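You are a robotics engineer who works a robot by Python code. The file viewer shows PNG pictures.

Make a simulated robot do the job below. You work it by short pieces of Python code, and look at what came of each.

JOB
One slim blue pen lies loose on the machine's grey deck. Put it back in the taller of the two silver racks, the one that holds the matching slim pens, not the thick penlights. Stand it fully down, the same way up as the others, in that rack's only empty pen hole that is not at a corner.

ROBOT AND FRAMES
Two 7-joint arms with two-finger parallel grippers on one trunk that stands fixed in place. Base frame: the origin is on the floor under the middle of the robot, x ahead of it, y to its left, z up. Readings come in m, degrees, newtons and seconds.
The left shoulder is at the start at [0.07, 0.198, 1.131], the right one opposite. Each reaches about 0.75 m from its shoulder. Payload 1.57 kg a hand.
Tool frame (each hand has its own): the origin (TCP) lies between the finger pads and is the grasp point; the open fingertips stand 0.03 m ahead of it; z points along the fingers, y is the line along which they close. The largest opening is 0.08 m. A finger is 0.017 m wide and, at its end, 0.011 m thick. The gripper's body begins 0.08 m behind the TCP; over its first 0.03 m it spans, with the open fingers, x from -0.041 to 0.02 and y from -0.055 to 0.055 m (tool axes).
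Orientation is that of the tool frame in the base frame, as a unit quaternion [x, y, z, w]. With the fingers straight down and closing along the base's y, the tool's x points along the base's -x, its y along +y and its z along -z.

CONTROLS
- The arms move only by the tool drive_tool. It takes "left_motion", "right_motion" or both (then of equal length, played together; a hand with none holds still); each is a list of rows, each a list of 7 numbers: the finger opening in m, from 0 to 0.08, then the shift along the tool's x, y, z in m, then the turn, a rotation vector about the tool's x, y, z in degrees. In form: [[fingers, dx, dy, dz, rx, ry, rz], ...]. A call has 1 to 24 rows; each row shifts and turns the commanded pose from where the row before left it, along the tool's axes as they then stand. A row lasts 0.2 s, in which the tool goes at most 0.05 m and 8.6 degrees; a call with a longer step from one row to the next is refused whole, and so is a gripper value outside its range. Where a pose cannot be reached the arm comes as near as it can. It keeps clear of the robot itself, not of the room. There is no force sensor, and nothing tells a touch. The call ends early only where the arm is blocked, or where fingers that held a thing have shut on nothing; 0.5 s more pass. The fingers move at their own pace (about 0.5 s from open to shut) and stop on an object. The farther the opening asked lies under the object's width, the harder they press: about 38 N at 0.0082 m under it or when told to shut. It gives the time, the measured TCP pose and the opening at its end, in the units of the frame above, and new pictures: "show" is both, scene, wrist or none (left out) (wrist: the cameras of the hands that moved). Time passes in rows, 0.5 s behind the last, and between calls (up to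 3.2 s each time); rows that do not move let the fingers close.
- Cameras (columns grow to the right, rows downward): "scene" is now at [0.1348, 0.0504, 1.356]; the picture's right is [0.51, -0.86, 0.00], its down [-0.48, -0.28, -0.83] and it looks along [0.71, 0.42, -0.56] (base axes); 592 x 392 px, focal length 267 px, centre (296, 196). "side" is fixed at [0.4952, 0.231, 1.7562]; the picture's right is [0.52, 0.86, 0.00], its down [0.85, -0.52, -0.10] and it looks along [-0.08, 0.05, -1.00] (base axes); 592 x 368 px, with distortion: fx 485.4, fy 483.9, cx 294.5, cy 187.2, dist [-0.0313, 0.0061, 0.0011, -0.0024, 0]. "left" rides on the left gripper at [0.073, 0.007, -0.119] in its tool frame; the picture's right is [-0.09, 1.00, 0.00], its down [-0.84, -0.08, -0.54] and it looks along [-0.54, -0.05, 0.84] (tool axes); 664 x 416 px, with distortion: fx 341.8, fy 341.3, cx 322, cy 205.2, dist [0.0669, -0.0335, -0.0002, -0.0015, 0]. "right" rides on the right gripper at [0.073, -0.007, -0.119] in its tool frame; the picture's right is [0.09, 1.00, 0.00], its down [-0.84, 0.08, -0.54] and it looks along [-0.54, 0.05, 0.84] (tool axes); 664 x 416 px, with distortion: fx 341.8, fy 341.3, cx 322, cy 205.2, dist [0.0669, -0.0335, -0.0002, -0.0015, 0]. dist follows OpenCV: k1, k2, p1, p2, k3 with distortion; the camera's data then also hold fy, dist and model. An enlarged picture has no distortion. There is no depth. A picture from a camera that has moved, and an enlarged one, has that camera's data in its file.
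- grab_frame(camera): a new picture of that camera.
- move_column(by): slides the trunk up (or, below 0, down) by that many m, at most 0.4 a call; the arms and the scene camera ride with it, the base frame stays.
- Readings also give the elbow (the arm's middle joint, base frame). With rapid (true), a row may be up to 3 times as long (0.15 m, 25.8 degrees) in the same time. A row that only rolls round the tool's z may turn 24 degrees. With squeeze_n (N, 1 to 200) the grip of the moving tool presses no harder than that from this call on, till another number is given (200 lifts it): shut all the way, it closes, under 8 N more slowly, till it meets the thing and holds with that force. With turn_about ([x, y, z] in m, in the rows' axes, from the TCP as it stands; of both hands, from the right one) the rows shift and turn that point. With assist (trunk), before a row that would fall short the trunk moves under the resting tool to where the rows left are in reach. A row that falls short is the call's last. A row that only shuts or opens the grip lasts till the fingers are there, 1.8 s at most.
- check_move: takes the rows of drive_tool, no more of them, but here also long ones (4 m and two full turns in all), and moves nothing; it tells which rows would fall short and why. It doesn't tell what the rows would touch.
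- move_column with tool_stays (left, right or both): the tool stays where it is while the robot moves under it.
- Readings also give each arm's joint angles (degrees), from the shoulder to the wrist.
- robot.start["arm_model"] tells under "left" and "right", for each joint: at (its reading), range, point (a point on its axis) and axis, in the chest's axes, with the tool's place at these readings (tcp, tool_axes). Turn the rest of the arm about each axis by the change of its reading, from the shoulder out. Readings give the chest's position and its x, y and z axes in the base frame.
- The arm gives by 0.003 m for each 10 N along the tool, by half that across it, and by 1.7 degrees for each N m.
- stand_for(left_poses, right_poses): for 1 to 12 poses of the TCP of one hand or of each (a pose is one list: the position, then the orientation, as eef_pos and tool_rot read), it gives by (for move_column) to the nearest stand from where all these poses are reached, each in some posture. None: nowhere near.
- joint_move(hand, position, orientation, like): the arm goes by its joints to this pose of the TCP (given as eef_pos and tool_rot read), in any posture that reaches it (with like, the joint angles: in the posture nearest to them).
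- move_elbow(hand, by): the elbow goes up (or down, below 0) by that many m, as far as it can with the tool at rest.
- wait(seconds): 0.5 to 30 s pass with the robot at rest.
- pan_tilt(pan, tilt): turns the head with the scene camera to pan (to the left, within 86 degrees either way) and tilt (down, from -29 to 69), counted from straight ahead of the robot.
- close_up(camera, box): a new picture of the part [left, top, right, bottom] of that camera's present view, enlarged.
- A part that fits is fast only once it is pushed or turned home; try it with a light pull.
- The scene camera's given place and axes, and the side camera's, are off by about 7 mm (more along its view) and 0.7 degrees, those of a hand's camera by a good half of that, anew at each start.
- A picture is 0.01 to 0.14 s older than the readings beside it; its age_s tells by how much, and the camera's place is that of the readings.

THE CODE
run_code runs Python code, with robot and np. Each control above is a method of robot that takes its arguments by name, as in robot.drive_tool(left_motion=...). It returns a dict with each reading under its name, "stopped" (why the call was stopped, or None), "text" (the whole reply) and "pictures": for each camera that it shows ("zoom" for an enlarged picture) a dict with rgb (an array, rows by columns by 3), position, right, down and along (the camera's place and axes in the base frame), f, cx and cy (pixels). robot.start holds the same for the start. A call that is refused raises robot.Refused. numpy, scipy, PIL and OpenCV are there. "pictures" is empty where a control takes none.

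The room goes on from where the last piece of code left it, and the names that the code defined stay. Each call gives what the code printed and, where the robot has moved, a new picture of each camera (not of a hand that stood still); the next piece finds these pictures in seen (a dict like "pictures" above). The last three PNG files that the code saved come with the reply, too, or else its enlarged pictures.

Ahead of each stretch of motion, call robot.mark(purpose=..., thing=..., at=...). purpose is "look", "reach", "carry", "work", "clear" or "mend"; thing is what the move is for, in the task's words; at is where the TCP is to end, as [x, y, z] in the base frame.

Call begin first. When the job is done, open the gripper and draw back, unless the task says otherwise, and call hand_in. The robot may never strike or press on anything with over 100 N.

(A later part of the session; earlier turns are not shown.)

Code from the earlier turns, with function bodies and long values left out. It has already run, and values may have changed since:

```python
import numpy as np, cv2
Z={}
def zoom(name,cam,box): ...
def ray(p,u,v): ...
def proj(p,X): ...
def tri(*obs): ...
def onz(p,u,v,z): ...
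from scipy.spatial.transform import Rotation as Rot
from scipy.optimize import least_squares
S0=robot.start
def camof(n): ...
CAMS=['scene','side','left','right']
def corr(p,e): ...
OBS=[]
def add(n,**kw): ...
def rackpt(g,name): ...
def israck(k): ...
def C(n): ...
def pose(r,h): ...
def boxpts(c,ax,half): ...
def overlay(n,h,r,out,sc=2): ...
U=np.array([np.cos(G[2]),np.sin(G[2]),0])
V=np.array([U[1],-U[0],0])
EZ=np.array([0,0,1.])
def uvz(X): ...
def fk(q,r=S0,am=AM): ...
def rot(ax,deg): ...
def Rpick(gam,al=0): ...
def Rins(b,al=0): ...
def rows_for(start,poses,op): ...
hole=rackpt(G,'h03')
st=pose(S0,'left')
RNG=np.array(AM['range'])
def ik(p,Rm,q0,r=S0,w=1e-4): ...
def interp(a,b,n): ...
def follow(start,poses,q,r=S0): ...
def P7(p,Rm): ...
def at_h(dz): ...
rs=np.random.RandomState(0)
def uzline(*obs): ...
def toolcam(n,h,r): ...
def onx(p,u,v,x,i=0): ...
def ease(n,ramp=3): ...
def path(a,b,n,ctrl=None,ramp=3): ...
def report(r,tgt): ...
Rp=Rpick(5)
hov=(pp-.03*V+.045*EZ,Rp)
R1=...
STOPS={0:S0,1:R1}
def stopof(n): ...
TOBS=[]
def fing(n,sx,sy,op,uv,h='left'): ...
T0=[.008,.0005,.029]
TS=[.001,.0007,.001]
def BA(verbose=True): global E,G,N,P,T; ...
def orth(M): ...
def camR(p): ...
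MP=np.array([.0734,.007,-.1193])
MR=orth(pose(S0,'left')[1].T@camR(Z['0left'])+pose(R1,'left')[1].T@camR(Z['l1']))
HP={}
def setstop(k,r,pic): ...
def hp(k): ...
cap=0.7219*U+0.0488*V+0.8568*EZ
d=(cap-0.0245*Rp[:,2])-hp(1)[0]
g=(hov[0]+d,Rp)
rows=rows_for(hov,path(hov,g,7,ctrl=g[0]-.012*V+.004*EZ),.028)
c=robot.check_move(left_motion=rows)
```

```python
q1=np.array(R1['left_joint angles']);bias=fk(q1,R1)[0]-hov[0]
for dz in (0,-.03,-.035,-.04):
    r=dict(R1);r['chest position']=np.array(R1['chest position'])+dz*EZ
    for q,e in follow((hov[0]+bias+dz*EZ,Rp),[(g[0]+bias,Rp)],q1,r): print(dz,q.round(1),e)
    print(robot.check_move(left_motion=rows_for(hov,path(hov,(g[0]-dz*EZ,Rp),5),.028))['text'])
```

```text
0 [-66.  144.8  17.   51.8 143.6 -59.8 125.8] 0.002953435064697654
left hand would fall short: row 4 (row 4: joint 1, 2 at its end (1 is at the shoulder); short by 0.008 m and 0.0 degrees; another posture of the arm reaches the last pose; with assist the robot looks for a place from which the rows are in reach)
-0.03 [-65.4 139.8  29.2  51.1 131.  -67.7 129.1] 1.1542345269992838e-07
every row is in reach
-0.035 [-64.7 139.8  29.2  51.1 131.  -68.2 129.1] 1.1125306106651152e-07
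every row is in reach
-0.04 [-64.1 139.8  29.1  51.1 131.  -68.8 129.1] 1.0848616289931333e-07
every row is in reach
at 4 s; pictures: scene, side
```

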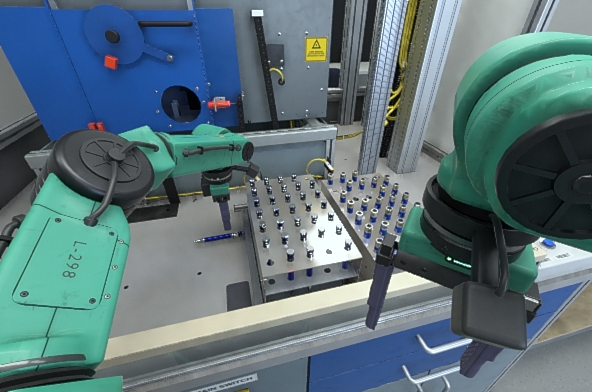

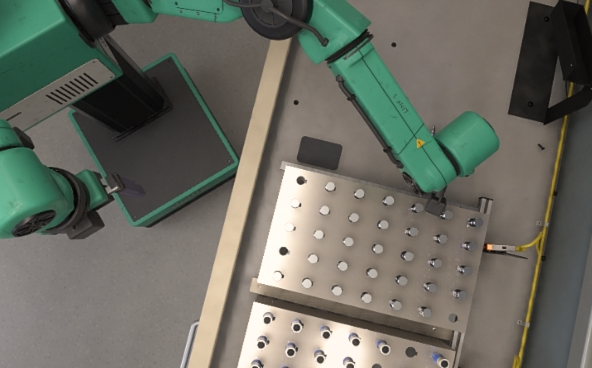

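```python
robot.mark(purpose='reach',thing='slim blue pen',at=[float(x) for x in g[0]])
R2=robot.move_column(by=-0.04)
h2=(hov[0]-.04*EZ,Rp);report(R2,h2)
zoom('c2_pen','scene',[185,195,275,255])
zoom('c2_cam','scene',[205,135,305,210])
Z['l2']=robot.grab_frame(camera='left')['pictures']['left']
```

```text
None
t: 5.4
left_eef_pos: [0.5219, 0.4942, 0.8887]
left_tool_rot: [0.923, -0.383, 0.017, -0.041]
left_opening: 0.0279
left_joint angles: [-58.0, 135.8, 24.0, 57.0, 130.8, -67.4, 127.8]
left_elbow: [0.242, 0.3621, 1.167]
right_eef_pos: [0.329, 0.0268, 1.0663]
right_tool_rot: [-0.001, 1.0, 0.0, -0.001]
right_opening: 0.08
right_joint angles: [125.6, 20.9, -83.4, 110.9, 128.0, -95.0, 93.6]
right_elbow: [0.2679, -0.2621, 1.2391]
trunk travel left (down, up): [-0.664, 0.276]
chest position: [0.0024, 0.001, 1.0901]
chest axes: [[1.0, 0.0, -0.0022], [0.0, 1.0, -0.0011], [0.0022, 0.0011, 1.0]]
head pan, tilt: [30.6, 33.9]
pos err uvz [-0.0002 -0.0007  0.0011] rot err uvz [ 0.0014  0.0863 -0.0075]
c2_pen {'f': 1746.9, 'cx': 727.2, 'cy': 6.5, 'rgb': (392, 592, 3)}
c2_cam {'f': 1397.5, 'cx': 510.3, 'cy': 318.8, 'rgb': (392, 592, 3)}
at 5 s; pictures: scene, right, left, side, c2_pen.png, c2_cam.png
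```

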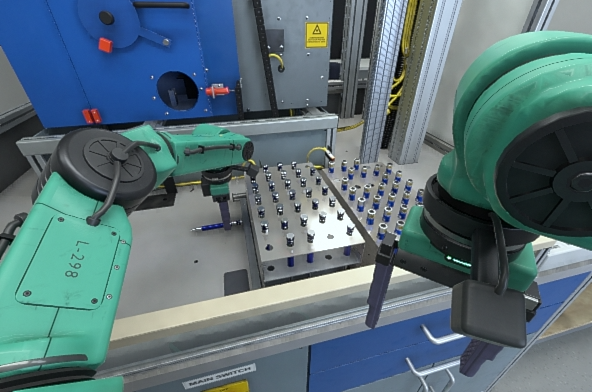

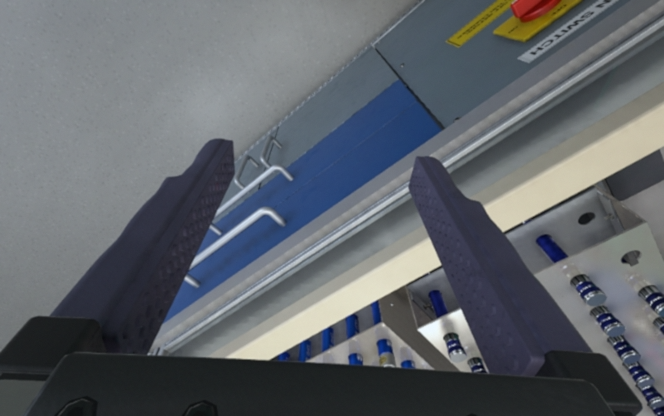

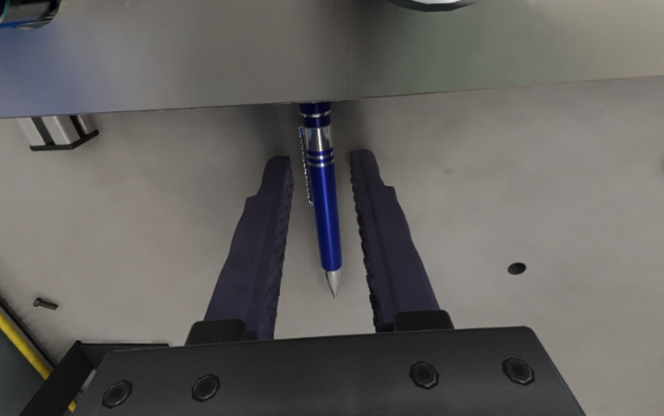

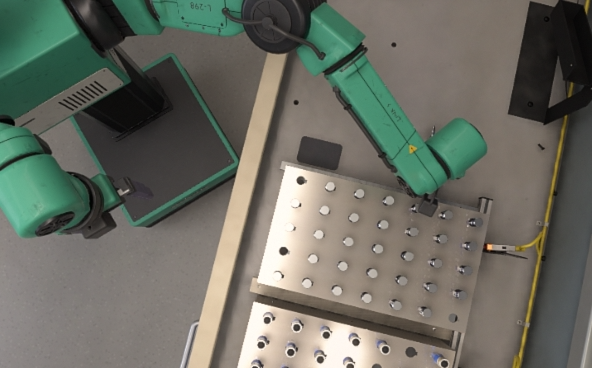

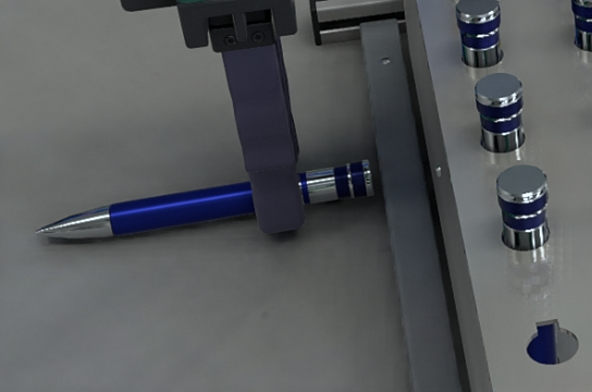

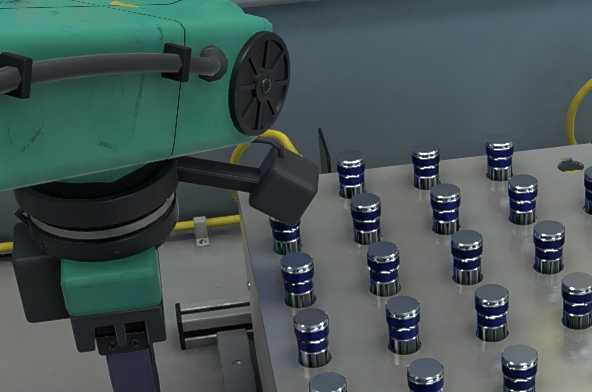

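```python
zoom('l2_cap','left',[270,95,385,215])
zoom('l2_tip','left',[310,210,540,320])
zoom('c2_f','scene',[210,210,255,240])
```

```text
l2_cap {'f': 1187.3, 'cx': 312.8, 'cy': 380.7, 'rgb': (415, 664, 3)}
l2_tip {'f': 1003.7, 'cx': 35.3, 'cy': 32.8, 'rgb': (415, 664, 3)}
c2_f {'f': 3493.8, 'cx': 1125.7, 'cy': -182.9, 'rgb': (392, 592, 3)}
at 5 s; pictures: l2_cap.png, l2_tip.png, c2_f.png
```

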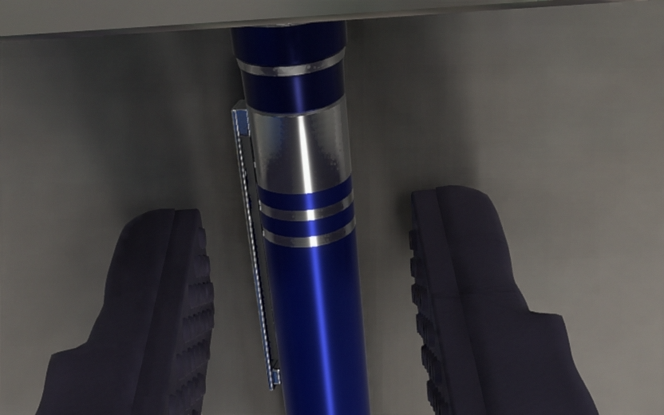

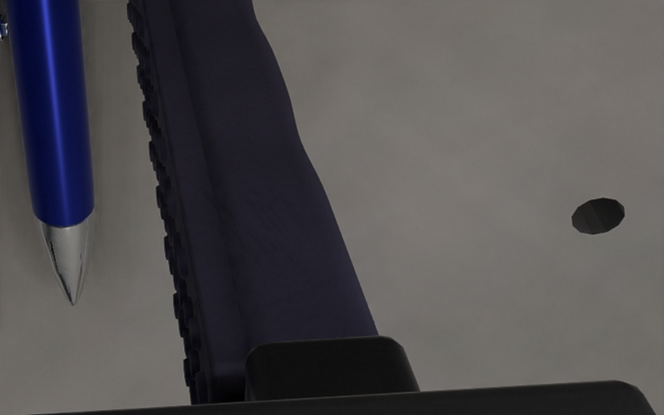

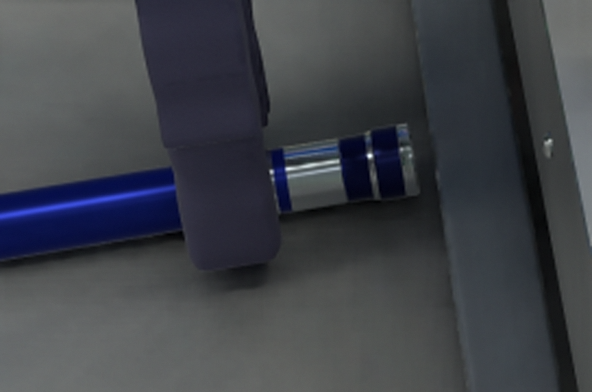

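```python
setstop(2,R2,dict(Z['l2']))
add('l2_tip',tip=(73,306),dh1=(598,216),cone=(64,214))
add('c2_pen',tip=(35,232),scr2=(385,60),wall2=(438,171),h00=(553,346),t10=(521,180),t20=(498,86))
add('c1_pen',t10=(530,281),t20=(506,183),t30=(486,100))
add('c2_cam',h64=(571,165))
BA()
print('tcp',uvz(hp(2)[0]),'cmd',uvz(h2[0]))
p,Rm=hp(2)
for nm,uv in dict(capL=(233,40),capR=(346,32),ringL=(237,60),ringR=(345,52),neckL=(245,100),neckR=(344,93),clipout=(232,108),cliptop=(243,100)).items():
    print(nm,uvz(onz(C('l2_cap'),*uv,.857)),uvz(onz(C('l2_cap'),*uv,.853)))
def onu(p,x,y,uu):
    o,d=ray(p,x,y);return uvz(o+d*(uu-o@U)/(d@U))
print('scene: capend',onu(C('c2_f'),414,158,.722),'neck',onu(C('c2_f'),342,171,.722),'ftip L,R',onu(C('c2_f'),190,268,.7005),onu(C('c2_f'),281,258,.7005))
print('model ftip',uvz(p+Rm@[-.0084,.022,.03]),uvz(p+Rm@[.0084,.022,.03]))
print('bar',uvz(onz(C('c2_f'),427,160,.85)),uvz(onz(C('c2_f'),427,160,.859)))
```

```text
rms 0.7118347055053619
 big c_rack t04 [358. 212.] [-0.083 -2.31 ]
 big l_pen cone [420. 129.] [ 2.3493 -0.6895]
 big l_ftip left [177. 286.] [ 0.0095 -3.209 ]
 big l_ftip2 left [435. 260.] [0.7493 2.6111]
scene [-0.002  -0.0047  0.0082] [ 0.4436 -0.2117 -0.1039]
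side [ 0.0015  0.0003 -0.0074] [ 0.0189 -0.2426 -0.016 ]
left [-0.0013 -0.0004 -0.0046] [ 0.0478  0.6152 -0.3348]
right [-0.0001 -0.0005  0.0068] [ 0.0678 -0.1432  0.1014]
G [0.5102 0.1985 0.7887 0.049  0.04   0.9616 0.9831 0.9062] 45.19155384654268 sd [0.0008 0.0008 0.0022 0.0002 0.0001 0.0013 0.0013 0.0014]
T [0.0084 0.0007 0.029 ] [0.0001 0.0002 0.0009]
('left', 0) [ 0.0002 -0.0002  0.0003] [0.0426 0.0096 0.0883]
('left', 1) [-0.0005  0.0001  0.0002] [0.0157 0.0005 0.0068]
('left', 2) [ 0.0001  0.0001 -0.0006] [-0.0235  0.0272 -0.0728]
('right', 0) [ 0.      0.     -0.0001] [-0.009   0.0073 -0.0221]
('scene', 0) [-0.0005  0.0002  0.    ] [ 0.0321 -0.0174  0.0148]
('scene', 1) [ 0.0001 -0.0002  0.0002] [-0.0256 -0.0178 -0.003 ]
('scene', 2) [ 0.0005  0.0001 -0.0001] [ 0.0037  0.0205 -0.001 ]
FL [0.4712 0.081  0.9614] [0.0006 0.0007 0.0013]
FR [0.472  0.279  0.9614] [0.001  0.001  0.0014]
barA [0.4557 0.0763 0.8582] [0.0008 0.0009 0.0022]
barB [0.4559 0.06   0.851 ] [0.0008 0.0009 0.0023]
cone [ 0.7207 -0.0486  0.8573] [0.0005 0.0006 0.0014]
dh1 [ 0.612  -0.0581  0.8493] [0.0006 0.0005 0.0014]
scr2 [0.8011 0.0671 0.8597] [0.0012 0.001  0.0017]
tip [ 0.7209 -0.0777  0.8564] [0.0005 0.0006 0.0014]
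top [0.7217 0.0547 0.8588] [0.0005 0.0009 0.0035]
wall2 [0.6452 0.0792 0.9161] [0.0007 0.0006 0.0014]
tcp [0.7188 0.0181 0.8879] cmd [0.7187 0.0195 0.8876]
capL [0.729  0.0487 0.857 ] [0.7297 0.0475 0.853 ]
capR [0.7142 0.0489 0.857 ] [0.7145 0.0477 0.853 ]
ringL [0.7288 0.0461 0.857 ] [0.7295 0.0448 0.853 ]
ringR [0.7145 0.0463 0.857 ] [0.7148 0.045  0.853 ]
neckL [0.7284 0.0406 0.857 ] [0.7291 0.0392 0.853 ]
neckR [0.715  0.0408 0.857 ] [0.7154 0.0394 0.853 ]
clipout [0.7303 0.0396 0.857 ] [0.731  0.0381 0.853 ]
cliptop [0.7287 0.0406 0.857 ] [0.7294 0.0392 0.853 ]
scene: capend [0.722  0.0546 0.8572] neck [0.722  0.0399 0.8567] ftip L,R [0.7005 0.0085 0.8552] [0.7005 0.0262 0.8541]
model ftip [0.6996 0.0097 0.8561] [0.6995 0.0265 0.8561]
bar [0.7298 0.0571 0.85  ] [0.7184 0.0571 0.859 ]
at 5 s; pictures: none, as the robot has not moved
```

```python
g=(h2[0]+.0007*U+.0302*V-.006*EZ,Rp)
rows=rows_for(h2,path(h2,g,5,ramp=2),.028)
c=robot.check_move(left_motion=rows);print(c['text'])
if 'every row' in c['text']:
    robot.mark(purpose='reach',thing='slim blue pen',at=[float(x) for x in g[0]])
    R3=robot.drive_tool(left_motion=rows);report(R3,g)
    zoom('c3_f','scene',[210,210,255,240])
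    zoom('c3_cam','scene',[205,135,305,210])
```

```text
every row is in reach
None
t: 7.6
left_eef_pos: [0.5414, 0.4718, 0.8833]
left_tool_rot: [0.923, -0.383, 0.017, -0.041]
left_opening: 0.0279
left_joint angles: [-63.3, 138.5, 30.3, 53.2, 128.8, -68.8, 130.3]
left_elbow: [0.2544, 0.3512, 1.1555]
right_eef_pos: [0.3291, 0.0268, 1.0661]
right_tool_rot: [0.0, 1.0, 0.0, -0.001]
right_opening: 0.08
right_joint angles: [125.6, 20.9, -83.4, 110.9, 128.1, -95.0, 93.6]
right_elbow: [0.2679, -0.2621, 1.2391]
left joints allow a turn about the tool's z of: [300.0, -40.0]
trunk travel left (down, up): [-0.664, 0.276]
chest position: [0.0028, 0.0011, 1.09]
chest axes: [[1.0, 0.0, -0.0026], [0.0, 1.0, -0.0012], [0.0026, 0.0012, 1.0]]
head pan, tilt: [30.6, 33.9]
pos err uvz [-0.0029 -0.0013  0.0017] rot err uvz [ 0.0014  0.0863 -0.0075]
c3_f {'f': 3493.8, 'cx': 1125.7, 'cy': -182.9, 'rgb': (392, 592, 3)}
c3_cam {'f': 1397.5, 'cx': 510.3, 'cy': 318.8, 'rgb': (392, 592, 3)}
at 8 s; pictures: scene, left, side, c3_f.png, c3_cam.png
```

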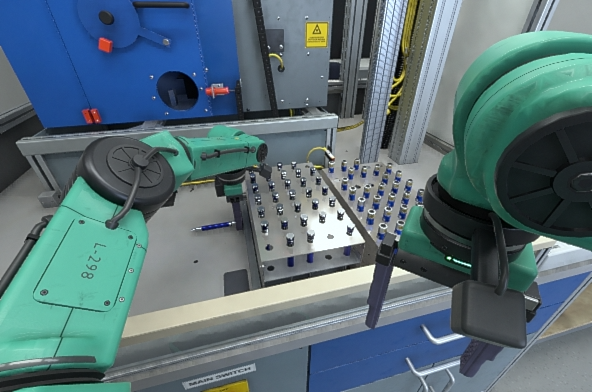

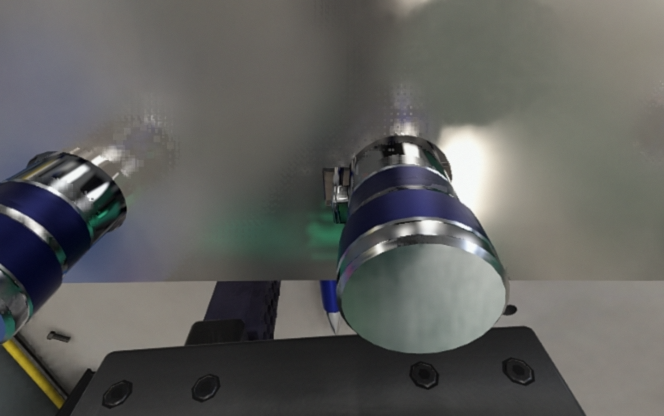

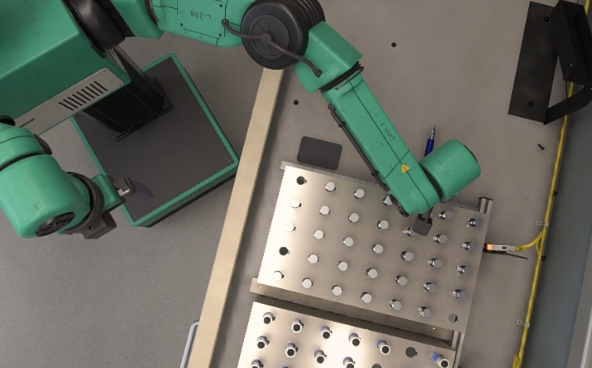

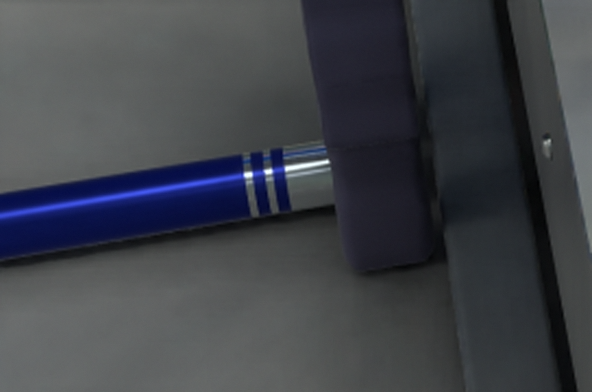

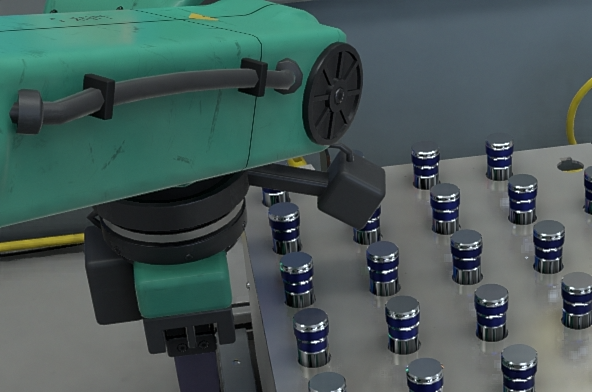

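```python
Z['l3']=seen['left'];raw3=dict(seen['left'])
zoom('l3_tip','left',[290,275,380,345])
setstop(3,R3,raw3)
for r in (R1,R2,R3): print('fk',uvz(fk(r['left_joint angles'],r)[0]),'read',uvz(np.array(r['left_eef_pos'])))
print('avg',uvz(HP[3][0]))
print('ftip L,R',onu(C('c3_f'),347,272,.7005),onu(C('c3_f'),436,261,.7005))
print('pred tip',proj(C('l3_tip'),P['tip']),'t40',proj(C('l3'),rackpt(G,'t40')),'h40',proj(C('l3'),rackpt(G,'h40')))
print(uvz(onz(C('l3'),422,295,G[6])),uvz(rackpt(G,'t40')))
```

```text
l3_tip {'f': 2057.6, 'cx': 253.9, 'cy': -419.5, 'rgb': (415, 664, 3)}
fk [0.7176 0.0179 0.9303] read [0.7199 0.0178 0.927 ]
fk [0.7159 0.0179 0.8898] read [0.7185 0.0188 0.8887]
fk [0.7151 0.0479 0.8844] read [0.7165 0.0484 0.8833]
avg [0.7179 0.0479 0.8832]
ftip L,R [0.7005 0.0387 0.8477] [0.7005 0.0564 0.8469]
pred tip [334.6531 353.7867] t40 [415.2508 303.8866] h40 [393.1517 186.4264]
[0.6962 0.1    0.9831] [0.6967 0.0988 0.9831]
at 8 s; pictures: l3_tip.png
```

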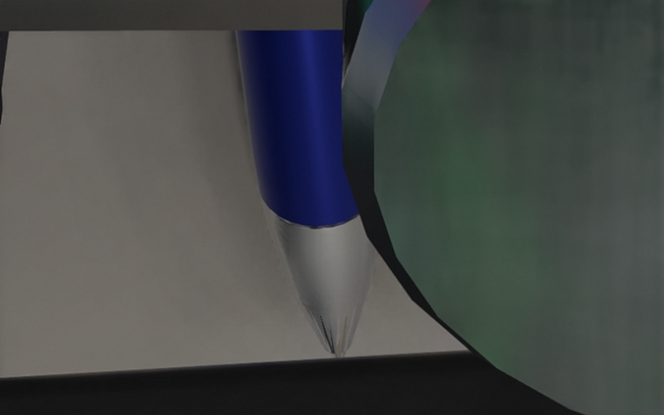

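```python
g2=(g[0]+.001*U,Rp)
rows=rows_for(g,[g2],.022)+[[0,0,0,0,0,0,0]]
robot.mark(purpose='reach',thing='slim blue pen',at=[float(x) for x in g2[0]])
R4=robot.drive_tool(left_motion=rows,squeeze_n=25);report(R4,g2)
zoom('c4_f','scene',[185,205,255,245])
q4=np.array(R4['left_joint angles'])
for up in (.2,.24,.27):
    r=dict(R4);r['chest position']=np.array(R4['chest position'])+up*EZ
    a=(g2[0]+up*EZ,Rp);Ri=Rins(35);pi=hole-0.025*Ri[:,2];b=(pi+.16*EZ,Ri)
    print(up)
    for q,e in follow(a,interp(a,b,4)+[(pi+.035*EZ,Ri)],q4,r): print(q.round(0),round(e,4),fk(q,r)[2][3])
```

```text
None
t: 8.8
left_eef_pos: [0.5427, 0.4724, 0.8835]
left_tool_rot: [0.923, -0.383, 0.018, -0.04]
left_opening: 0.0142
left_joint angles: [-63.7, 138.7, 30.6, 52.4, 128.9, -69.0, 130.1]
left_elbow: [0.2567, 0.3536, 1.158]
right_eef_pos: [0.3295, 0.0268, 1.0659]
right_tool_rot: [-0.001, 1.0, 0.0, -0.001]
right_opening: 0.08
right_joint angles: [125.6, 20.9, -83.4, 110.9, 128.1, -95.0, 93.6]
right_elbow: [0.2679, -0.2621, 1.2391]
left joints allow a turn about the tool's z of: [300.0, -50.0]
trunk travel left (down, up): [-0.664, 0.276]
chest position: [0.0031, 0.0021, 1.0912]
chest axes: [[1.0, 0.0, -0.0029], [0.0, 1.0, -0.0012], [0.0029, 0.0012, 1.0]]
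head pan, tilt: [30.6, 33.9]
pos err uvz [-0.0026 -0.0008  0.0019] rot err uvz [-0.1482  0.0244 -0.014 ]
c4_f {'f': 2261.3, 'cx': 938.7, 'cy': -49.3, 'rgb': (392, 592, 3)}
0.2
[-34. 125.  12.  95. 121. -40. 152.] 0.0 [0.1746 0.4015 1.3984]
[-21. 141. -13. 121. 125.   9. 168.] 0.0 [0.1649 0.36   1.46  ]
[-28. 145.  -8. 135. 149.  46. 153.] 0.0 [0.1899 0.3467 1.4565]
[-52. 135.  14. 139. 149.  81. 140.] 0.0 [0.2314 0.3706 1.3808]
[-66. 147.  11. 128. 149.  80. 152.] 0.0358 [0.2761 0.3307 1.3527]
0.24
[-35. 125.  12.  95. 121. -38. 152.] 0.0 [0.178  0.401  1.4359]
[-26. 142. -12. 120. 128.  12. 166.] 0.0 [0.1801 0.3575 1.4931]
[-36. 141.  -5. 132. 147.  49. 150.] 0.0 [0.2062 0.3575 1.4721]
[-65. 134.  18. 134. 143.  84. 140.] 0.0 [0.2466 0.3712 1.3833]
[-66. 146.  10. 127. 148.  74. 152.] 0.0561 [0.2734 0.3353 1.3915]
0.27
[-36. 125.  12.  95. 121. -37. 152.] 0.0 [0.1806 0.4006 1.4639]
[-30. 142. -11. 119. 129.  14. 164.] 0.0 [0.1905 0.3568 1.5163]
[-42. 139.  -3. 130. 146.  51. 148.] 0.0 [0.2165 0.3645 1.4824]
[-66. 147.  13. 130. 149.  88. 149.] 0.0098 [0.2765 0.3298 1.4232]
[-66. 144.  10. 126. 147.  69. 152.] 0.0724 [0.2686 0.3431 1.4193]
at 9 s; pictures: scene, left, side, c4_f.png
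```

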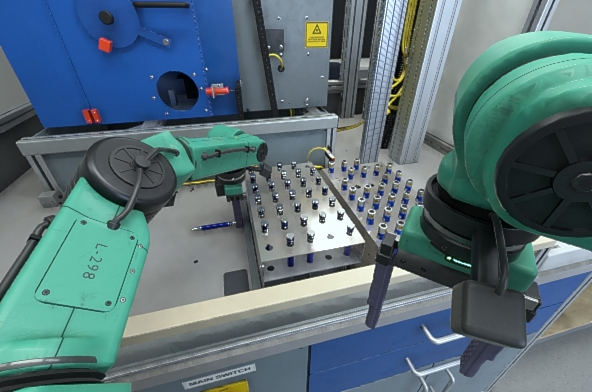

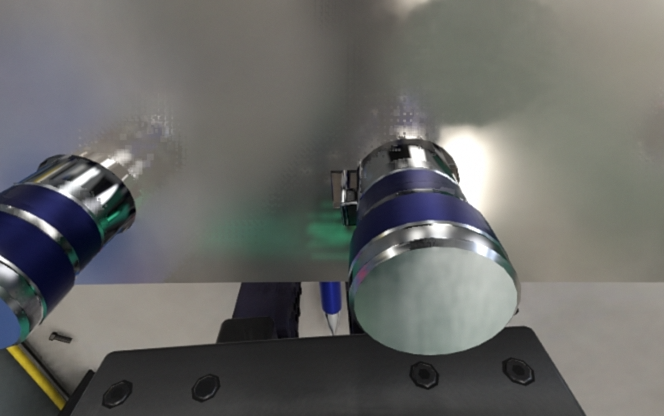

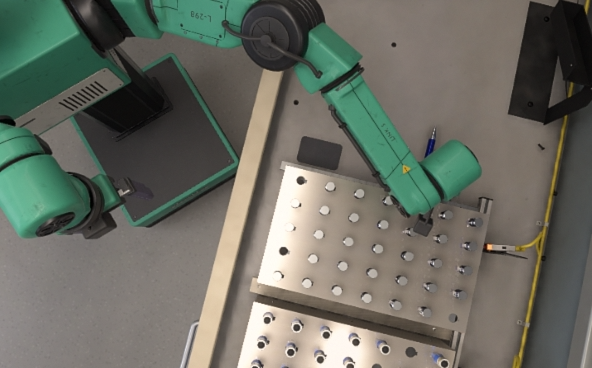

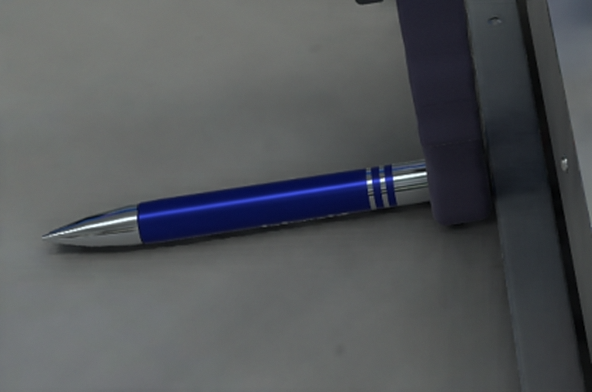

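```python
robot.mark(purpose='carry',thing='slim blue pen',at=[float(x) for x in pi+.035*EZ])
R5=robot.move_column(by=0.2)
h5=(g2[0]+.2*EZ,Rp);report(R5,h5)
zoom('l5_pen','left',[250,140,400,345])
zoom('l5_cap','left',[280,140,370,250])
zoom('c5_f','scene',[185,205,255,245])
```

```text
None
t: 11.8
left_eef_pos: [0.5428, 0.4734, 1.0824]
left_tool_rot: [0.923, -0.383, 0.018, -0.038]
left_opening: 0.0141
left_joint angles: [-64.2, 138.3, 31.6, 52.3, 128.1, -69.2, 130.2]
left_elbow: [0.2554, 0.3557, 1.3553]
right_eef_pos: [0.3322, 0.0276, 1.2635]
right_tool_rot: [0.0, 1.0, 0.0, -0.001]
right_opening: 0.08
right_joint angles: [125.4, 20.9, -83.5, 111.2, 127.8, -94.7, 93.8]
right_elbow: [0.2699, -0.2616, 1.4326]
trunk travel left (down, up): [-0.864, 0.076]
chest position: [0.0035, 0.002, 1.2913]
chest axes: [[1.0, 0.0, -0.0031], [0.0, 1.0, -0.0014], [0.0031, 0.0014, 1.0]]
head pan, tilt: [30.6, 33.9]
pos err uvz [-0.0018 -0.0014  0.0008] rot err uvz [-0.2359 -0.187  -0.0179]
l5_pen {'f': 696.2, 'cx': 325.8, 'cy': 132.6, 'rgb': (415, 664, 3)}
l5_cap {'f': 1290.2, 'cx': 320.5, 'cy': 245.8, 'rgb': (415, 664, 3)}
c5_f {'f': 2261.3, 'cx': 938.7, 'cy': -49.3, 'rgb': (392, 592, 3)}
at 12 s; pictures: scene, right, left, side, l5_pen.png, l5_cap.png, c5_f.png
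```

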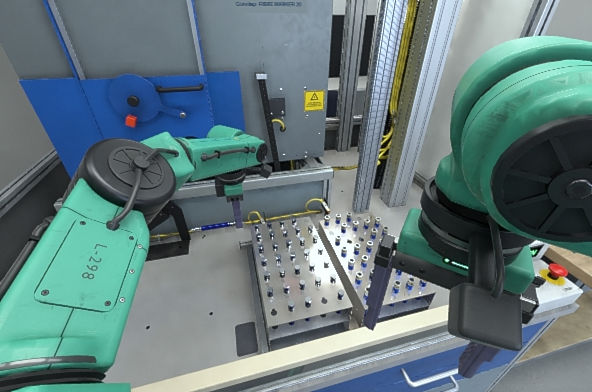

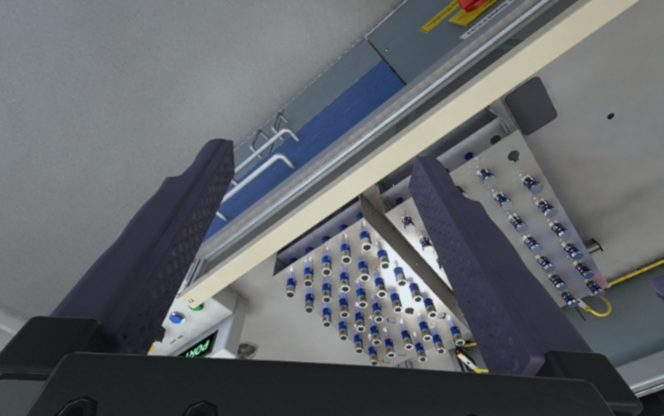

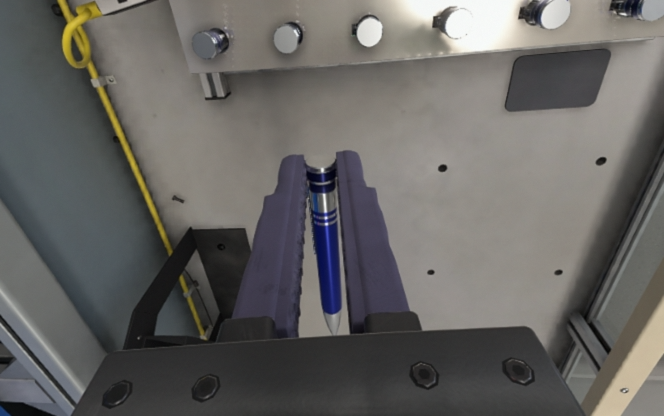

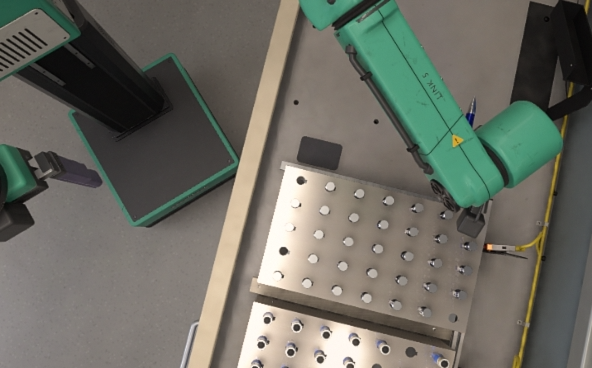

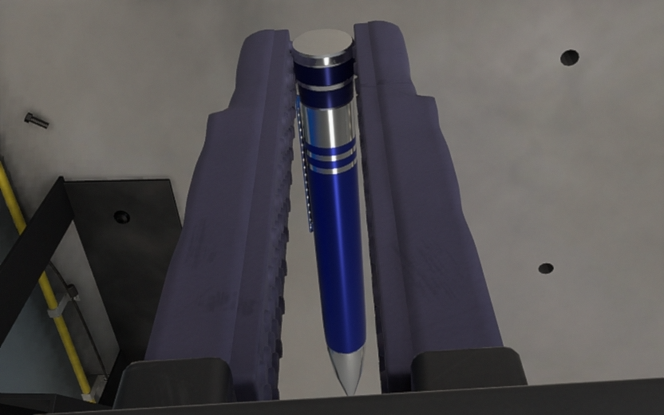

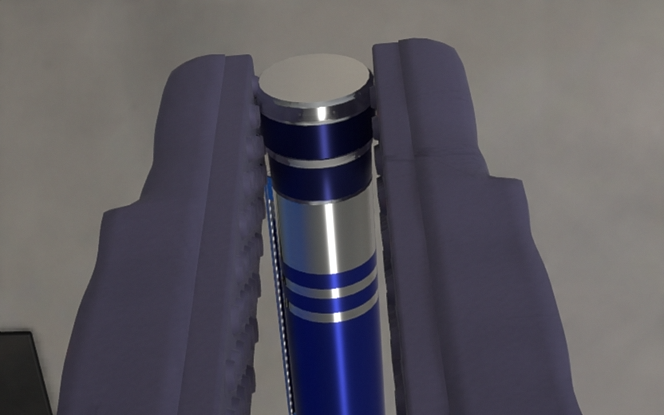

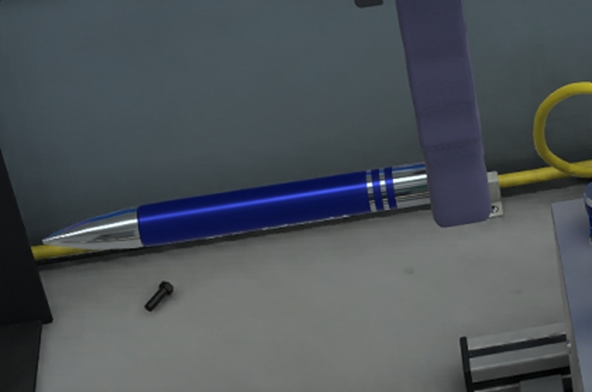

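```python
Z['l5']=seen['left'];raw5=dict(seen['left'])
zoom('l5_clip','left',[295,180,350,260])
zoom('l5_tip','left',[300,285,370,345])
zoom('s5_clip','side',[270,266,290,284])
setstop(5,R5,raw5)
def tc(n,k):
    p,Rm=hp(k) if ('left',k) in N else HP[k];c=C(n);q=dict(c);q['position']=Rm.T@(c['position']-p)
    for kk in('right','down','along'): q[kk]=Rm.T@c[kk]
    return q
```

```text
l5_clip {'f': 1773.2, 'cx': 329.2, 'cy': 130.5, 'rgb': (415, 664, 3)}
l5_tip {'f': 2403.9, 'cx': 240.5, 'cy': -559.9, 'rgb': (415, 664, 3)}
s5_clip {'f': 7525.9, 'cx': 520.5, 'cy': -1179.0, 'rgb': (373, 592, 3)}
at 12 s; pictures: l5_clip.png, l5_tip.png, s5_clip.png
```

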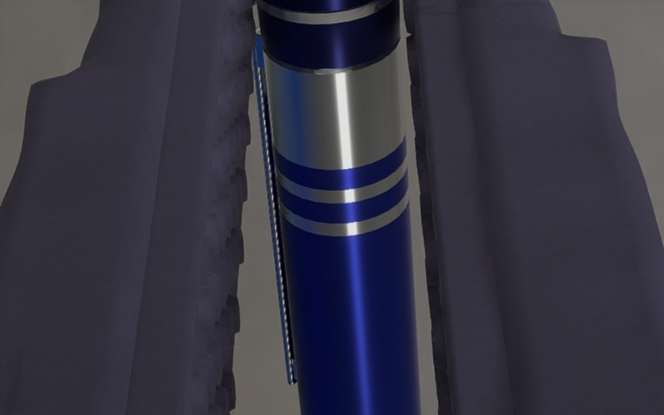

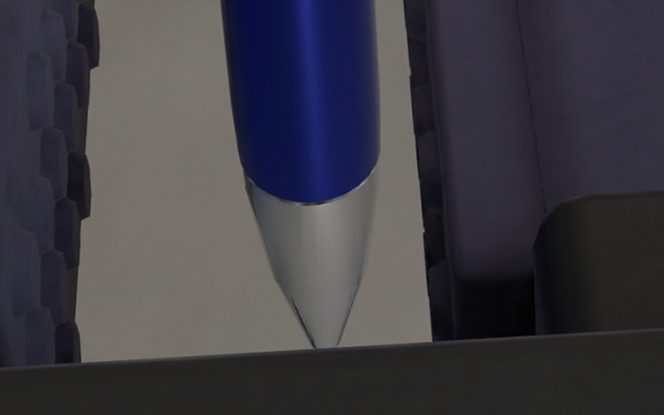

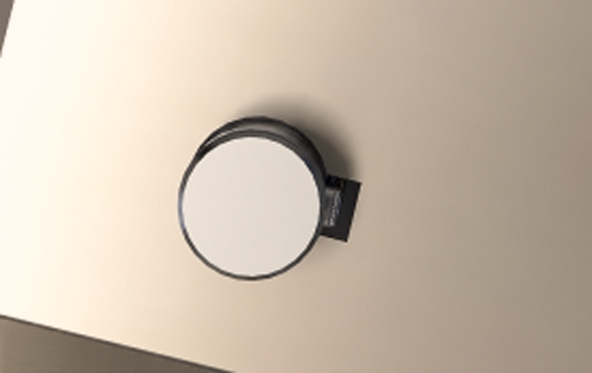

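```python
add('l5_pen',dh1=(569.5,57.5))
add('l5',t60=(203,46),t50=(287,39),t40=(370,31),t30=(459,22.5))
fing('l5_cap',1,1,.0141,(372,43));fing('l5_cap',1,-1,.0141,(252,55))
BA()
tipT,_=tri((tc('l5_tip',5),328,362),(tc('c5_f',5),42,241.5));print('tip',tipT,_)
coneT,_=tri((tc('l5_tip',5),311,160),(tc('c5_f',5),139,227));print('cone',coneT,_)
o,d=ray(tc('l5_cap',5),313.5,77.5)
L=np.linalg.norm(P['top']-P['tip'])
ts=np.linspace(.14,.18,401);k=np.argmin([abs(np.linalg.norm(o+t*d-tipT)-L) for t in ts]);print('top by length',o+ts[k]*d,L)
print('ring',tri((tc('l5_cap',5),332,288),(tc('c5_f',5),371.5,191.5)))
for b in (40,45,50):
    Ri=Rins(b);pi=rackpt(G,'h03')-0.025*Ri[:,2];hv=(pi+.15*EZ,Ri)
    print(b,robot.check_move(left_motion=rows_for(h5,path(h5,hv,18),0))['text'])
    print(b,robot.check_move(left_motion=rows_for(h5,path(h5,hv,18)+[(pi+.1*EZ,Ri),(pi+.035*EZ,Ri)],0))['text'])
```

```text
rms 0.743359305606967
 big c_rack t04 [358. 212.] [-0.0912 -2.3114]
 big l_pen cone [420. 129.] [ 2.4923 -0.7294]
 big l5 t60 [203.  46.] [ 2.4288 -1.0614]
 big l5 t50 [287.  39.] [-2.254  0.028]
 big l_ftip left [177. 286.] [ 0.0786 -3.3619]
 big l_ftip2 left [435. 260.] [0.8281 2.7441]
scene [-0.0018 -0.0046  0.008 ] [ 0.4381 -0.2164 -0.0947]
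side [ 0.0009  0.0006 -0.0074] [ 0.044  -0.22   -0.0033]
left [-0.0013 -0.0003 -0.0044] [ 0.1042  0.6173 -0.3111]
right [-0.0002 -0.0006  0.0067] [ 0.0703 -0.1461  0.1061]
G [0.51   0.1983 0.7886 0.049  0.04   0.9616 0.9832 0.9062] 45.183972801884636 sd [0.0007 0.0007 0.002  0.0001 0.0001 0.0012 0.0012 0.0013]
T [0.0084 0.0007 0.0291] [0.0001 0.0001 0.0009]
('left', 0) [ 0.     -0.0002  0.0006] [0.0445 0.0022 0.0896]
('left', 1) [-0.0006  0.0001  0.0004] [0.0156 0.0092 0.0019]
('left', 2) [-0.0001  0.0001 -0.0005] [-0.0254  0.0331 -0.0685]
('left', 5) [ 0.0005 -0.0001 -0.0004] [-0.0066 -0.0279 -0.0084]
('right', 0) [ 0.      0.     -0.0001] [-0.0088  0.0073 -0.0227]
('scene', 0) [-0.0005  0.0002  0.    ] [ 0.0322 -0.0173  0.0148]
('scene', 1) [ 0.0001 -0.0002  0.0002] [-0.025  -0.0168 -0.0036]
('scene', 2) [ 0.0005  0.0001 -0.0001] [ 0.0034  0.0199 -0.0005]
FL [0.4709 0.081  0.9615] [0.0006 0.0006 0.0012]
FR [0.4717 0.279  0.9614] [0.0008 0.0008 0.0013]
barA [0.4555 0.0763 0.8582] [0.0007 0.0009 0.0021]
barB [0.4556 0.0599 0.851 ] [0.0007 0.0009 0.0022]
cone [ 0.7206 -0.0486  0.8573] [0.0004 0.0005 0.0013]
dh1 [ 0.6119 -0.0582  0.8493] [0.0005 0.0004 0.0013]
scr2 [0.8008 0.0671 0.8597] [0.0011 0.001  0.0017]
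tip [ 0.7208 -0.0777  0.8564] [0.0004 0.0006 0.0013]
top [0.7215 0.0547 0.8589] [0.0004 0.0008 0.0032]
wall2 [0.6449 0.0792 0.9161] [0.0006 0.0005 0.0013]
tip [-0.1264 -0.0014  0.026 ] [0.0004, 0.0004]
cone [-0.0977 -0.0011  0.0262] [0.0003, 0.0003]
top by length [0.0061 0.     0.0257] 0.13245449181955324
ring (array([-0.0267, -0.0002,  0.0263]), [0.0, 0.0])
40 every row is in reach
40 left hand would fall short: row 19, 20 (row 19: joint 1, 2 at its end (1 is at the shoulder); short by 0.012 m and 0.0 degrees; another posture of the arm reaches the last pose; with assist the robot looks for a place from which the rows are in reach)
45 left hand would fall short: row 14 (row 14: joint 2, 5 at its end (1 is at the shoulder); short by 0.02 m and 6.0 degrees; another posture of the arm reaches the last pose; with assist the robot looks for a place from which the rows are in reach)
45 left hand would fall short: row 14, 15, 19, 20 (row 14: joint 2, 5 at its end (1 is at the shoulder); short by 0.02 m and 6.0 degrees; another posture of the arm reaches the last pose; with assist the robot looks for a place from which the rows are in reach)
50 left hand would fall short: row 8, 9, 10, 11, 15, 17 (row 8: joint 2, 7 at its end (1 is at the shoulder); short by 0.015 m and 5.0 degrees; another posture of the arm reaches the last pose; with assist the robot looks for a place from which the rows are in reach)
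50 left hand would fall short: row 8, 9, 10, 11, 12, 13, 14, 15, 16, 17, 18, 19, 20 (row 8: joint 2, 7 at its end (1 is at the shoulder); short by 0.015 m and 5.0 degrees; another posture of the arm reaches the last pose; with assist the robot looks for a place from which the rows are in reach)
at 12 s; pictures: scene, side
```

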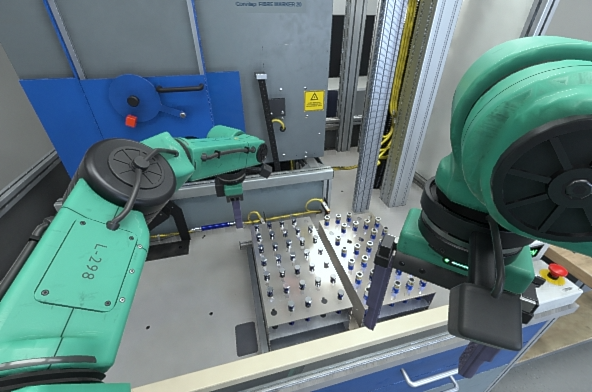

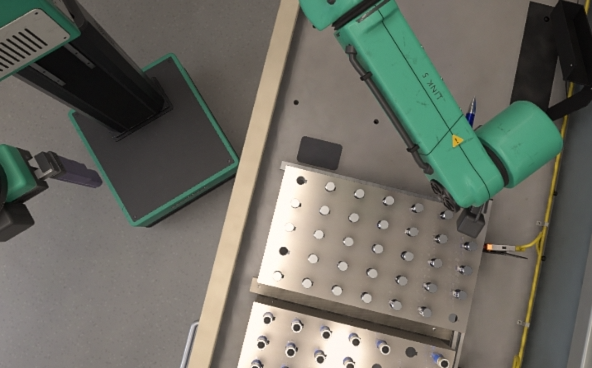

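```python
topT=np.array([.0061,0,.0259]);tipT=np.array([-.1264,-.0014,.0261])
hole=rackpt(G,'h03');U2=np.array([np.cos(G[2]),np.sin(G[2]),0])
def insert_pose(b,tipz,off=np.zeros(3)):
    R0=Rins(b);a=R0@(topT-tipT);a/=np.linalg.norm(a)
    Rr=Rot.from_rotvec(np.cross(a,EZ)).as_matrix()@R0
    return hole+off+tipz*EZ-Rr@tipT,Rr
q5=np.array(R5['left_joint angles'])
hv=insert_pose(45,.05)
for like in ([0,65,-30,140,145,45,95],[15,72,-50,138,138,55,105],[40,72,-80,138,138,62,112],[65,70,-105,138,138,70,118]):
    qt,e=ik(*hv,np.array(like,float),R5);print('target',qt.round(0),e,fk(qt,R5)[2][3])
    for t in np.linspace(0,1,11):
        p,Rm,pts=fk(q5+(qt-q5)*t,R5);print('  ',uvz(p),'tip',uvz(p+Rm@tipT),'elbow',pts[3])
    print('  end',follow(hv,[insert_pose(45,-.092)],qt,R5)[0][0].round(0))
```

```text
target [  2.  70. -26. 143. 152.  57.  87.] 5.073091536251692e-07 [0.0998 0.4294 1.1953]
   [0.7176 0.0477 1.0845] tip [ 0.7212 -0.0787  1.0583] elbow [0.2583 0.3542 1.3554]
   [0.7296 0.0382 1.0766] tip [ 0.7413 -0.0823  1.0319] elbow [0.2321 0.3781 1.3638]
   [0.7312 0.0346 1.0658] tip [ 0.75   -0.0767  1.0033] elbow [0.2042 0.3991 1.3655]
   [0.7232 0.0391 1.0546] tip [ 0.7478 -0.0599  0.9754] elbow [0.1763 0.4167 1.3603]
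   [0.7068 0.0523 1.0458] tip [ 0.7358 -0.0314  0.952 ] elbow [0.1501 0.4307 1.3484]
   [0.6832 0.0735 1.0424] tip [0.7152 0.0071 0.9365] elbow [0.1273 0.4408 1.3305]
   [0.6533 0.1006 1.0465] tip [0.6867 0.0526 0.9314] elbow [0.1092 0.4469 1.3075]
   [0.618  0.1304 1.0589] tip [0.651  0.1009 0.9377] elbow [0.0968 0.4487 1.2809]
   [0.5776 0.1594 1.0794] tip [0.6081 0.1475 0.9546] elbow [0.091  0.4464 1.2522]
   [0.5323 0.1841 1.1066] tip [0.5581 0.1883 0.9802] elbow [0.092  0.4399 1.2231]
   [0.4827 0.2015 1.1381] tip [0.5011 0.2198 1.0116] elbow [0.0998 0.4294 1.1953]
  end [ -4.  52. -40. 121. 116.  49. 103.]
target [ 21.  75. -45. 143. 152.  62.  93.] 7.454182291830314e-07 [0.1191 0.4354 1.2209]
   [0.7176 0.0477 1.0845] tip [ 0.7212 -0.0787  1.0583] elbow [0.2583 0.3542 1.3554]
   [0.7362 0.0341 1.0874] tip [ 0.7472 -0.0868  1.0437] elbow [0.2307 0.3771 1.3692]
   [0.7431 0.0249 1.0842] tip [ 0.7608 -0.0876  1.0233] elbow [0.2011 0.3973 1.3751]
   [0.7392 0.0237 1.0767] tip [ 0.7625 -0.077   0.9995] elbow [0.1717 0.4146 1.3726]
   [0.7255 0.0329 1.0682] tip [ 0.7531 -0.0531  0.976 ] elbow [0.1448 0.4286 1.3623]
   [0.7031 0.0527 1.0623] tip [ 0.7338 -0.0161  0.9575] elbow [0.1225 0.4391 1.3452]
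   [0.6727 0.0812 1.0624] tip [0.705  0.0313 0.9479] elbow [0.1063 0.4459 1.3227]
   [0.6351 0.115  1.0705] tip [0.6671 0.0844 0.9492] elbow [0.0976 0.4488 1.2968]
   [0.5905 0.1494 1.0869] tip [0.6202 0.1374 0.9618] elbow [0.0969 0.448  1.2697]
   [0.5394 0.1798 1.1103] tip [0.5645 0.1844 0.9838] elbow [0.1043 0.4435 1.2437]
   [0.4827 0.2015 1.1381] tip [0.5011 0.2198 1.0116] elbow [0.1191 0.4354 1.2209]
  end [ 11.  58. -58. 121. 120.  59. 108.]
target [ 48.  77. -73. 143. 152.  66.  99.] 7.957543316320655e-07 [0.1365 0.437  1.2438]
   [0.7176 0.0477 1.0845] tip [ 0.7212 -0.0787  1.0583] elbow [0.2583 0.3542 1.3554]
   [0.7448 0.0239 1.102 ] tip [ 0.7542 -0.0976  1.0593] elbow [0.2269 0.3772 1.3762]
   [0.7576 0.0025 1.1078] tip [ 0.7721 -0.1112  1.0484] elbow [0.1926 0.3977 1.3862]
   [ 0.7573 -0.0093  1.103 ] tip [ 0.7762 -0.1119  1.027 ] elbow [0.1588 0.4151 1.3851]
   [ 0.7453 -0.0065  1.0919] tip [ 0.768  -0.0943  1.0001] elbow [0.1292 0.4292 1.3739]
   [0.7233 0.013  1.0802] tip [ 0.7488 -0.0569  0.9747] elbow [0.1065 0.4397 1.3544]
   [0.6919 0.0473 1.0739] tip [ 0.7192 -0.0024  0.9579] elbow [0.093  0.4464 1.3296]
   [0.6515 0.0908 1.0769] tip [0.6791 0.0619 0.9542] elbow [0.0898 0.4493 1.3028]
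   [0.6023 0.1362 1.0904] tip [0.6283 0.1268 0.9644] elbow [0.0969 0.4486 1.2775]
   [0.5451 0.1754 1.1123] tip [0.5679 0.1823 0.9854] elbow [0.1132 0.4443 1.2569]
   [0.4827 0.2015 1.1381] tip [0.5011 0.2198 1.0116] elbow [0.1365 0.437  1.2438]
  end [ 35.  61. -84. 120. 125.  69. 114.]
target [ 74.  77. -99. 143. 153.  69. 103.] 8.414549614784431e-07 [0.1513 0.4355 1.2634]
   [0.7176 0.0477 1.0845] tip [ 0.7212 -0.0787  1.0583] elbow [0.2583 0.3542 1.3554]
   [0.7522 0.0119 1.1148] tip [ 0.7593 -0.1099  1.0725] elbow [0.2224 0.3783 1.382 ]
   [ 0.7686 -0.023   1.127 ] tip [ 0.7787 -0.1372  1.0678] elbow [0.1824 0.3996 1.3943]
   [ 0.7692 -0.0455  1.1217] tip [ 0.7819 -0.1484  1.0447] elbow [0.1437 0.4176 1.3921]
   [ 0.7568 -0.0468  1.1046] tip [ 0.7721 -0.1338  1.0106] elbow [0.1114 0.4318 1.3773]
   [ 0.7336 -0.0235  1.0853] tip [ 0.7514 -0.0907  0.9766] elbow [0.0894 0.4419 1.3533]
   [0.7006 0.021  1.0731] tip [ 0.7203 -0.024   0.9538] elbow [0.0801 0.4479 1.3249]
   [0.6576 0.0774 1.0741] tip [0.6781 0.0545 0.9487] elbow [0.084  0.4499 1.2974]
   [0.6049 0.1335 1.0887] tip [0.6249 0.13   0.9613] elbow [0.0994 0.4482 1.2756]
   [0.5447 0.1777 1.1124] tip [0.5635 0.1884 0.9852] elbow [0.1233 0.4432 1.2634]
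   [0.4827 0.2015 1.1381] tip [0.5011 0.2198 1.0116] elbow [0.1513 0.4355 1.2634]
  end [  57.   59. -109.  119.  130.   77.  120.]
at 12 s; pictures: none, as the robot has not moved
```

```python
def margin(q): return np.min(np.minimum(q-RNG[:,0],RNG[:,1]-q))
for b in (40,45,50):
    for tz in (.045,.03,.015,.0):
        q,e=ik(*insert_pose(b,tz),np.array([-50,128,14,139,149,81,135.]),R5);print(b,tz,q.round(0),round(e,4))
def swing(a,b,n,dc,rc):
    rv=Rot.from_matrix(a[1].T@b[1]).as_rotvec();c=(a[0]+b[0])/2+dc;out=[]
    for t in ease(n,3):
        out.append(((1-t)**2*a[0]+2*t*(1-t)*c+t*t*b[0],Rot.from_rotvec(np.radians(rc)*4*t*(1-t)).as_matrix()@a[1]@Rot.from_rotvec(rv*t).as_matrix()))
    return out
def sim(ps,q,r):
    qs=[]
    for x in ps:
        q,e=ik(*x,q,r);qs.append(q)
        if e>1e-3: return None
    return np.array(qs)
hv=insert_pose(45,.035)
import time;t0=time.time();best=[]
for k in range(60):
    dc=np.array([rs.uniform(-.1,.08),rs.uniform(-.05,.08),rs.uniform(.03,.12)]);rc=rs.uniform(-20,20,3)
    ps=swing(h5,hv,16,dc,rc);qs=sim(ps,q5,R5)
    if qs is not None: best.append((min(margin(q) for q in qs[3:-3]),dc,rc,qs[-1],qs.max(0)))
    if time.time()-t0>80: break
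best.sort(key=lambda x:-x[0])
for x in best[:8]: print(round(x[0],1),x[1],x[2].round(0),x[3].round(0),x[4].round(0))
print(k,len(best))
```

```text
40 0.045 [-53. 130.  21. 141. 156.  81. 133.] 0.0
40 0.03 [-58. 131.  22. 139. 153.  83. 134.] 0.0
40 0.015 [-62. 133.  23. 137. 152.  85. 135.] 0.0
40 0.0 [-66. 136.  23. 135. 151.  88. 137.] 0.0
45 0.045 [-58. 133.  27. 140. 162.  87. 131.] 0.0
45 0.03 [-62. 134.  28. 139. 160.  89. 131.] 0.0
45 0.015 [-66. 135.  28. 136. 158.  91. 133.] 0.0
45 0.0 [-66. 147.  24. 133. 163.  96. 142.] 0.001
50 0.045 [-66. 128.  38. 140. 164.  91. 123.] 0.0006
50 0.03 [-66. 134.  34. 138. 164.  93. 129.] 0.0017
50 0.015 [-66. 139.  30. 136. 164.  95. 134.] 0.0044
50 0.0 [-66. 143.  27. 134. 164.  95. 138.] 0.0084
3.1 [-0.0277  0.0042  0.103 ] [ -6. -12. -18.] [ 22.  74. -50. 142. 148.  62.  95.] [ 29. 135.  30. 142. 154.  62. 137.]
2.3 [0.031  0.0329 0.1031] [ -1.  17. -18.] [-61. 133.  28. 139. 161.  89. 131.] [ -7. 145.  33. 141. 164.  89. 166.]
1.5 [-0.0482  0.0094  0.0319] [ -4.  -0. -10.] [-62. 130.  30. 139. 159.  87. 129.] [ -1. 136.  30. 142. 159.  87. 155.]
1.4 [-0.0473  0.043   0.0676] [-13. -16.  13.] [-60. 135.  27. 139. 161.  89. 132.] [ -9. 140.  30. 142. 163.  89. 162.]
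1.2 [-0.0542 -0.0155  0.0415] [  1. -14.  -7.] [-63. 129.  31. 140. 159.  86. 127.] [-12. 142.  31. 143. 159.  86. 159.]
1.2 [-0.0615  0.0503  0.0311] [ -7. -11.   0.] [ -6.  64. -20. 141. 148.  53.  84.] [ -2. 135.  30. 143. 154.  56. 153.]
0.9 [0.0572 0.0139 0.1109] [-13.   1.  -7.] [-59. 137.  26. 139. 162.  90. 134.] [ -8. 138.  33. 140. 164.  90. 164.]
0.4 [-0.0148  0.0647  0.096 ] [-4. -5.  1.] [-59. 140.  25. 139. 164.  91. 136.] [ -5. 145.  31. 142. 164.  91. 165.]
59 20
at 12 s; pictures: none, as the robot has not moved
```

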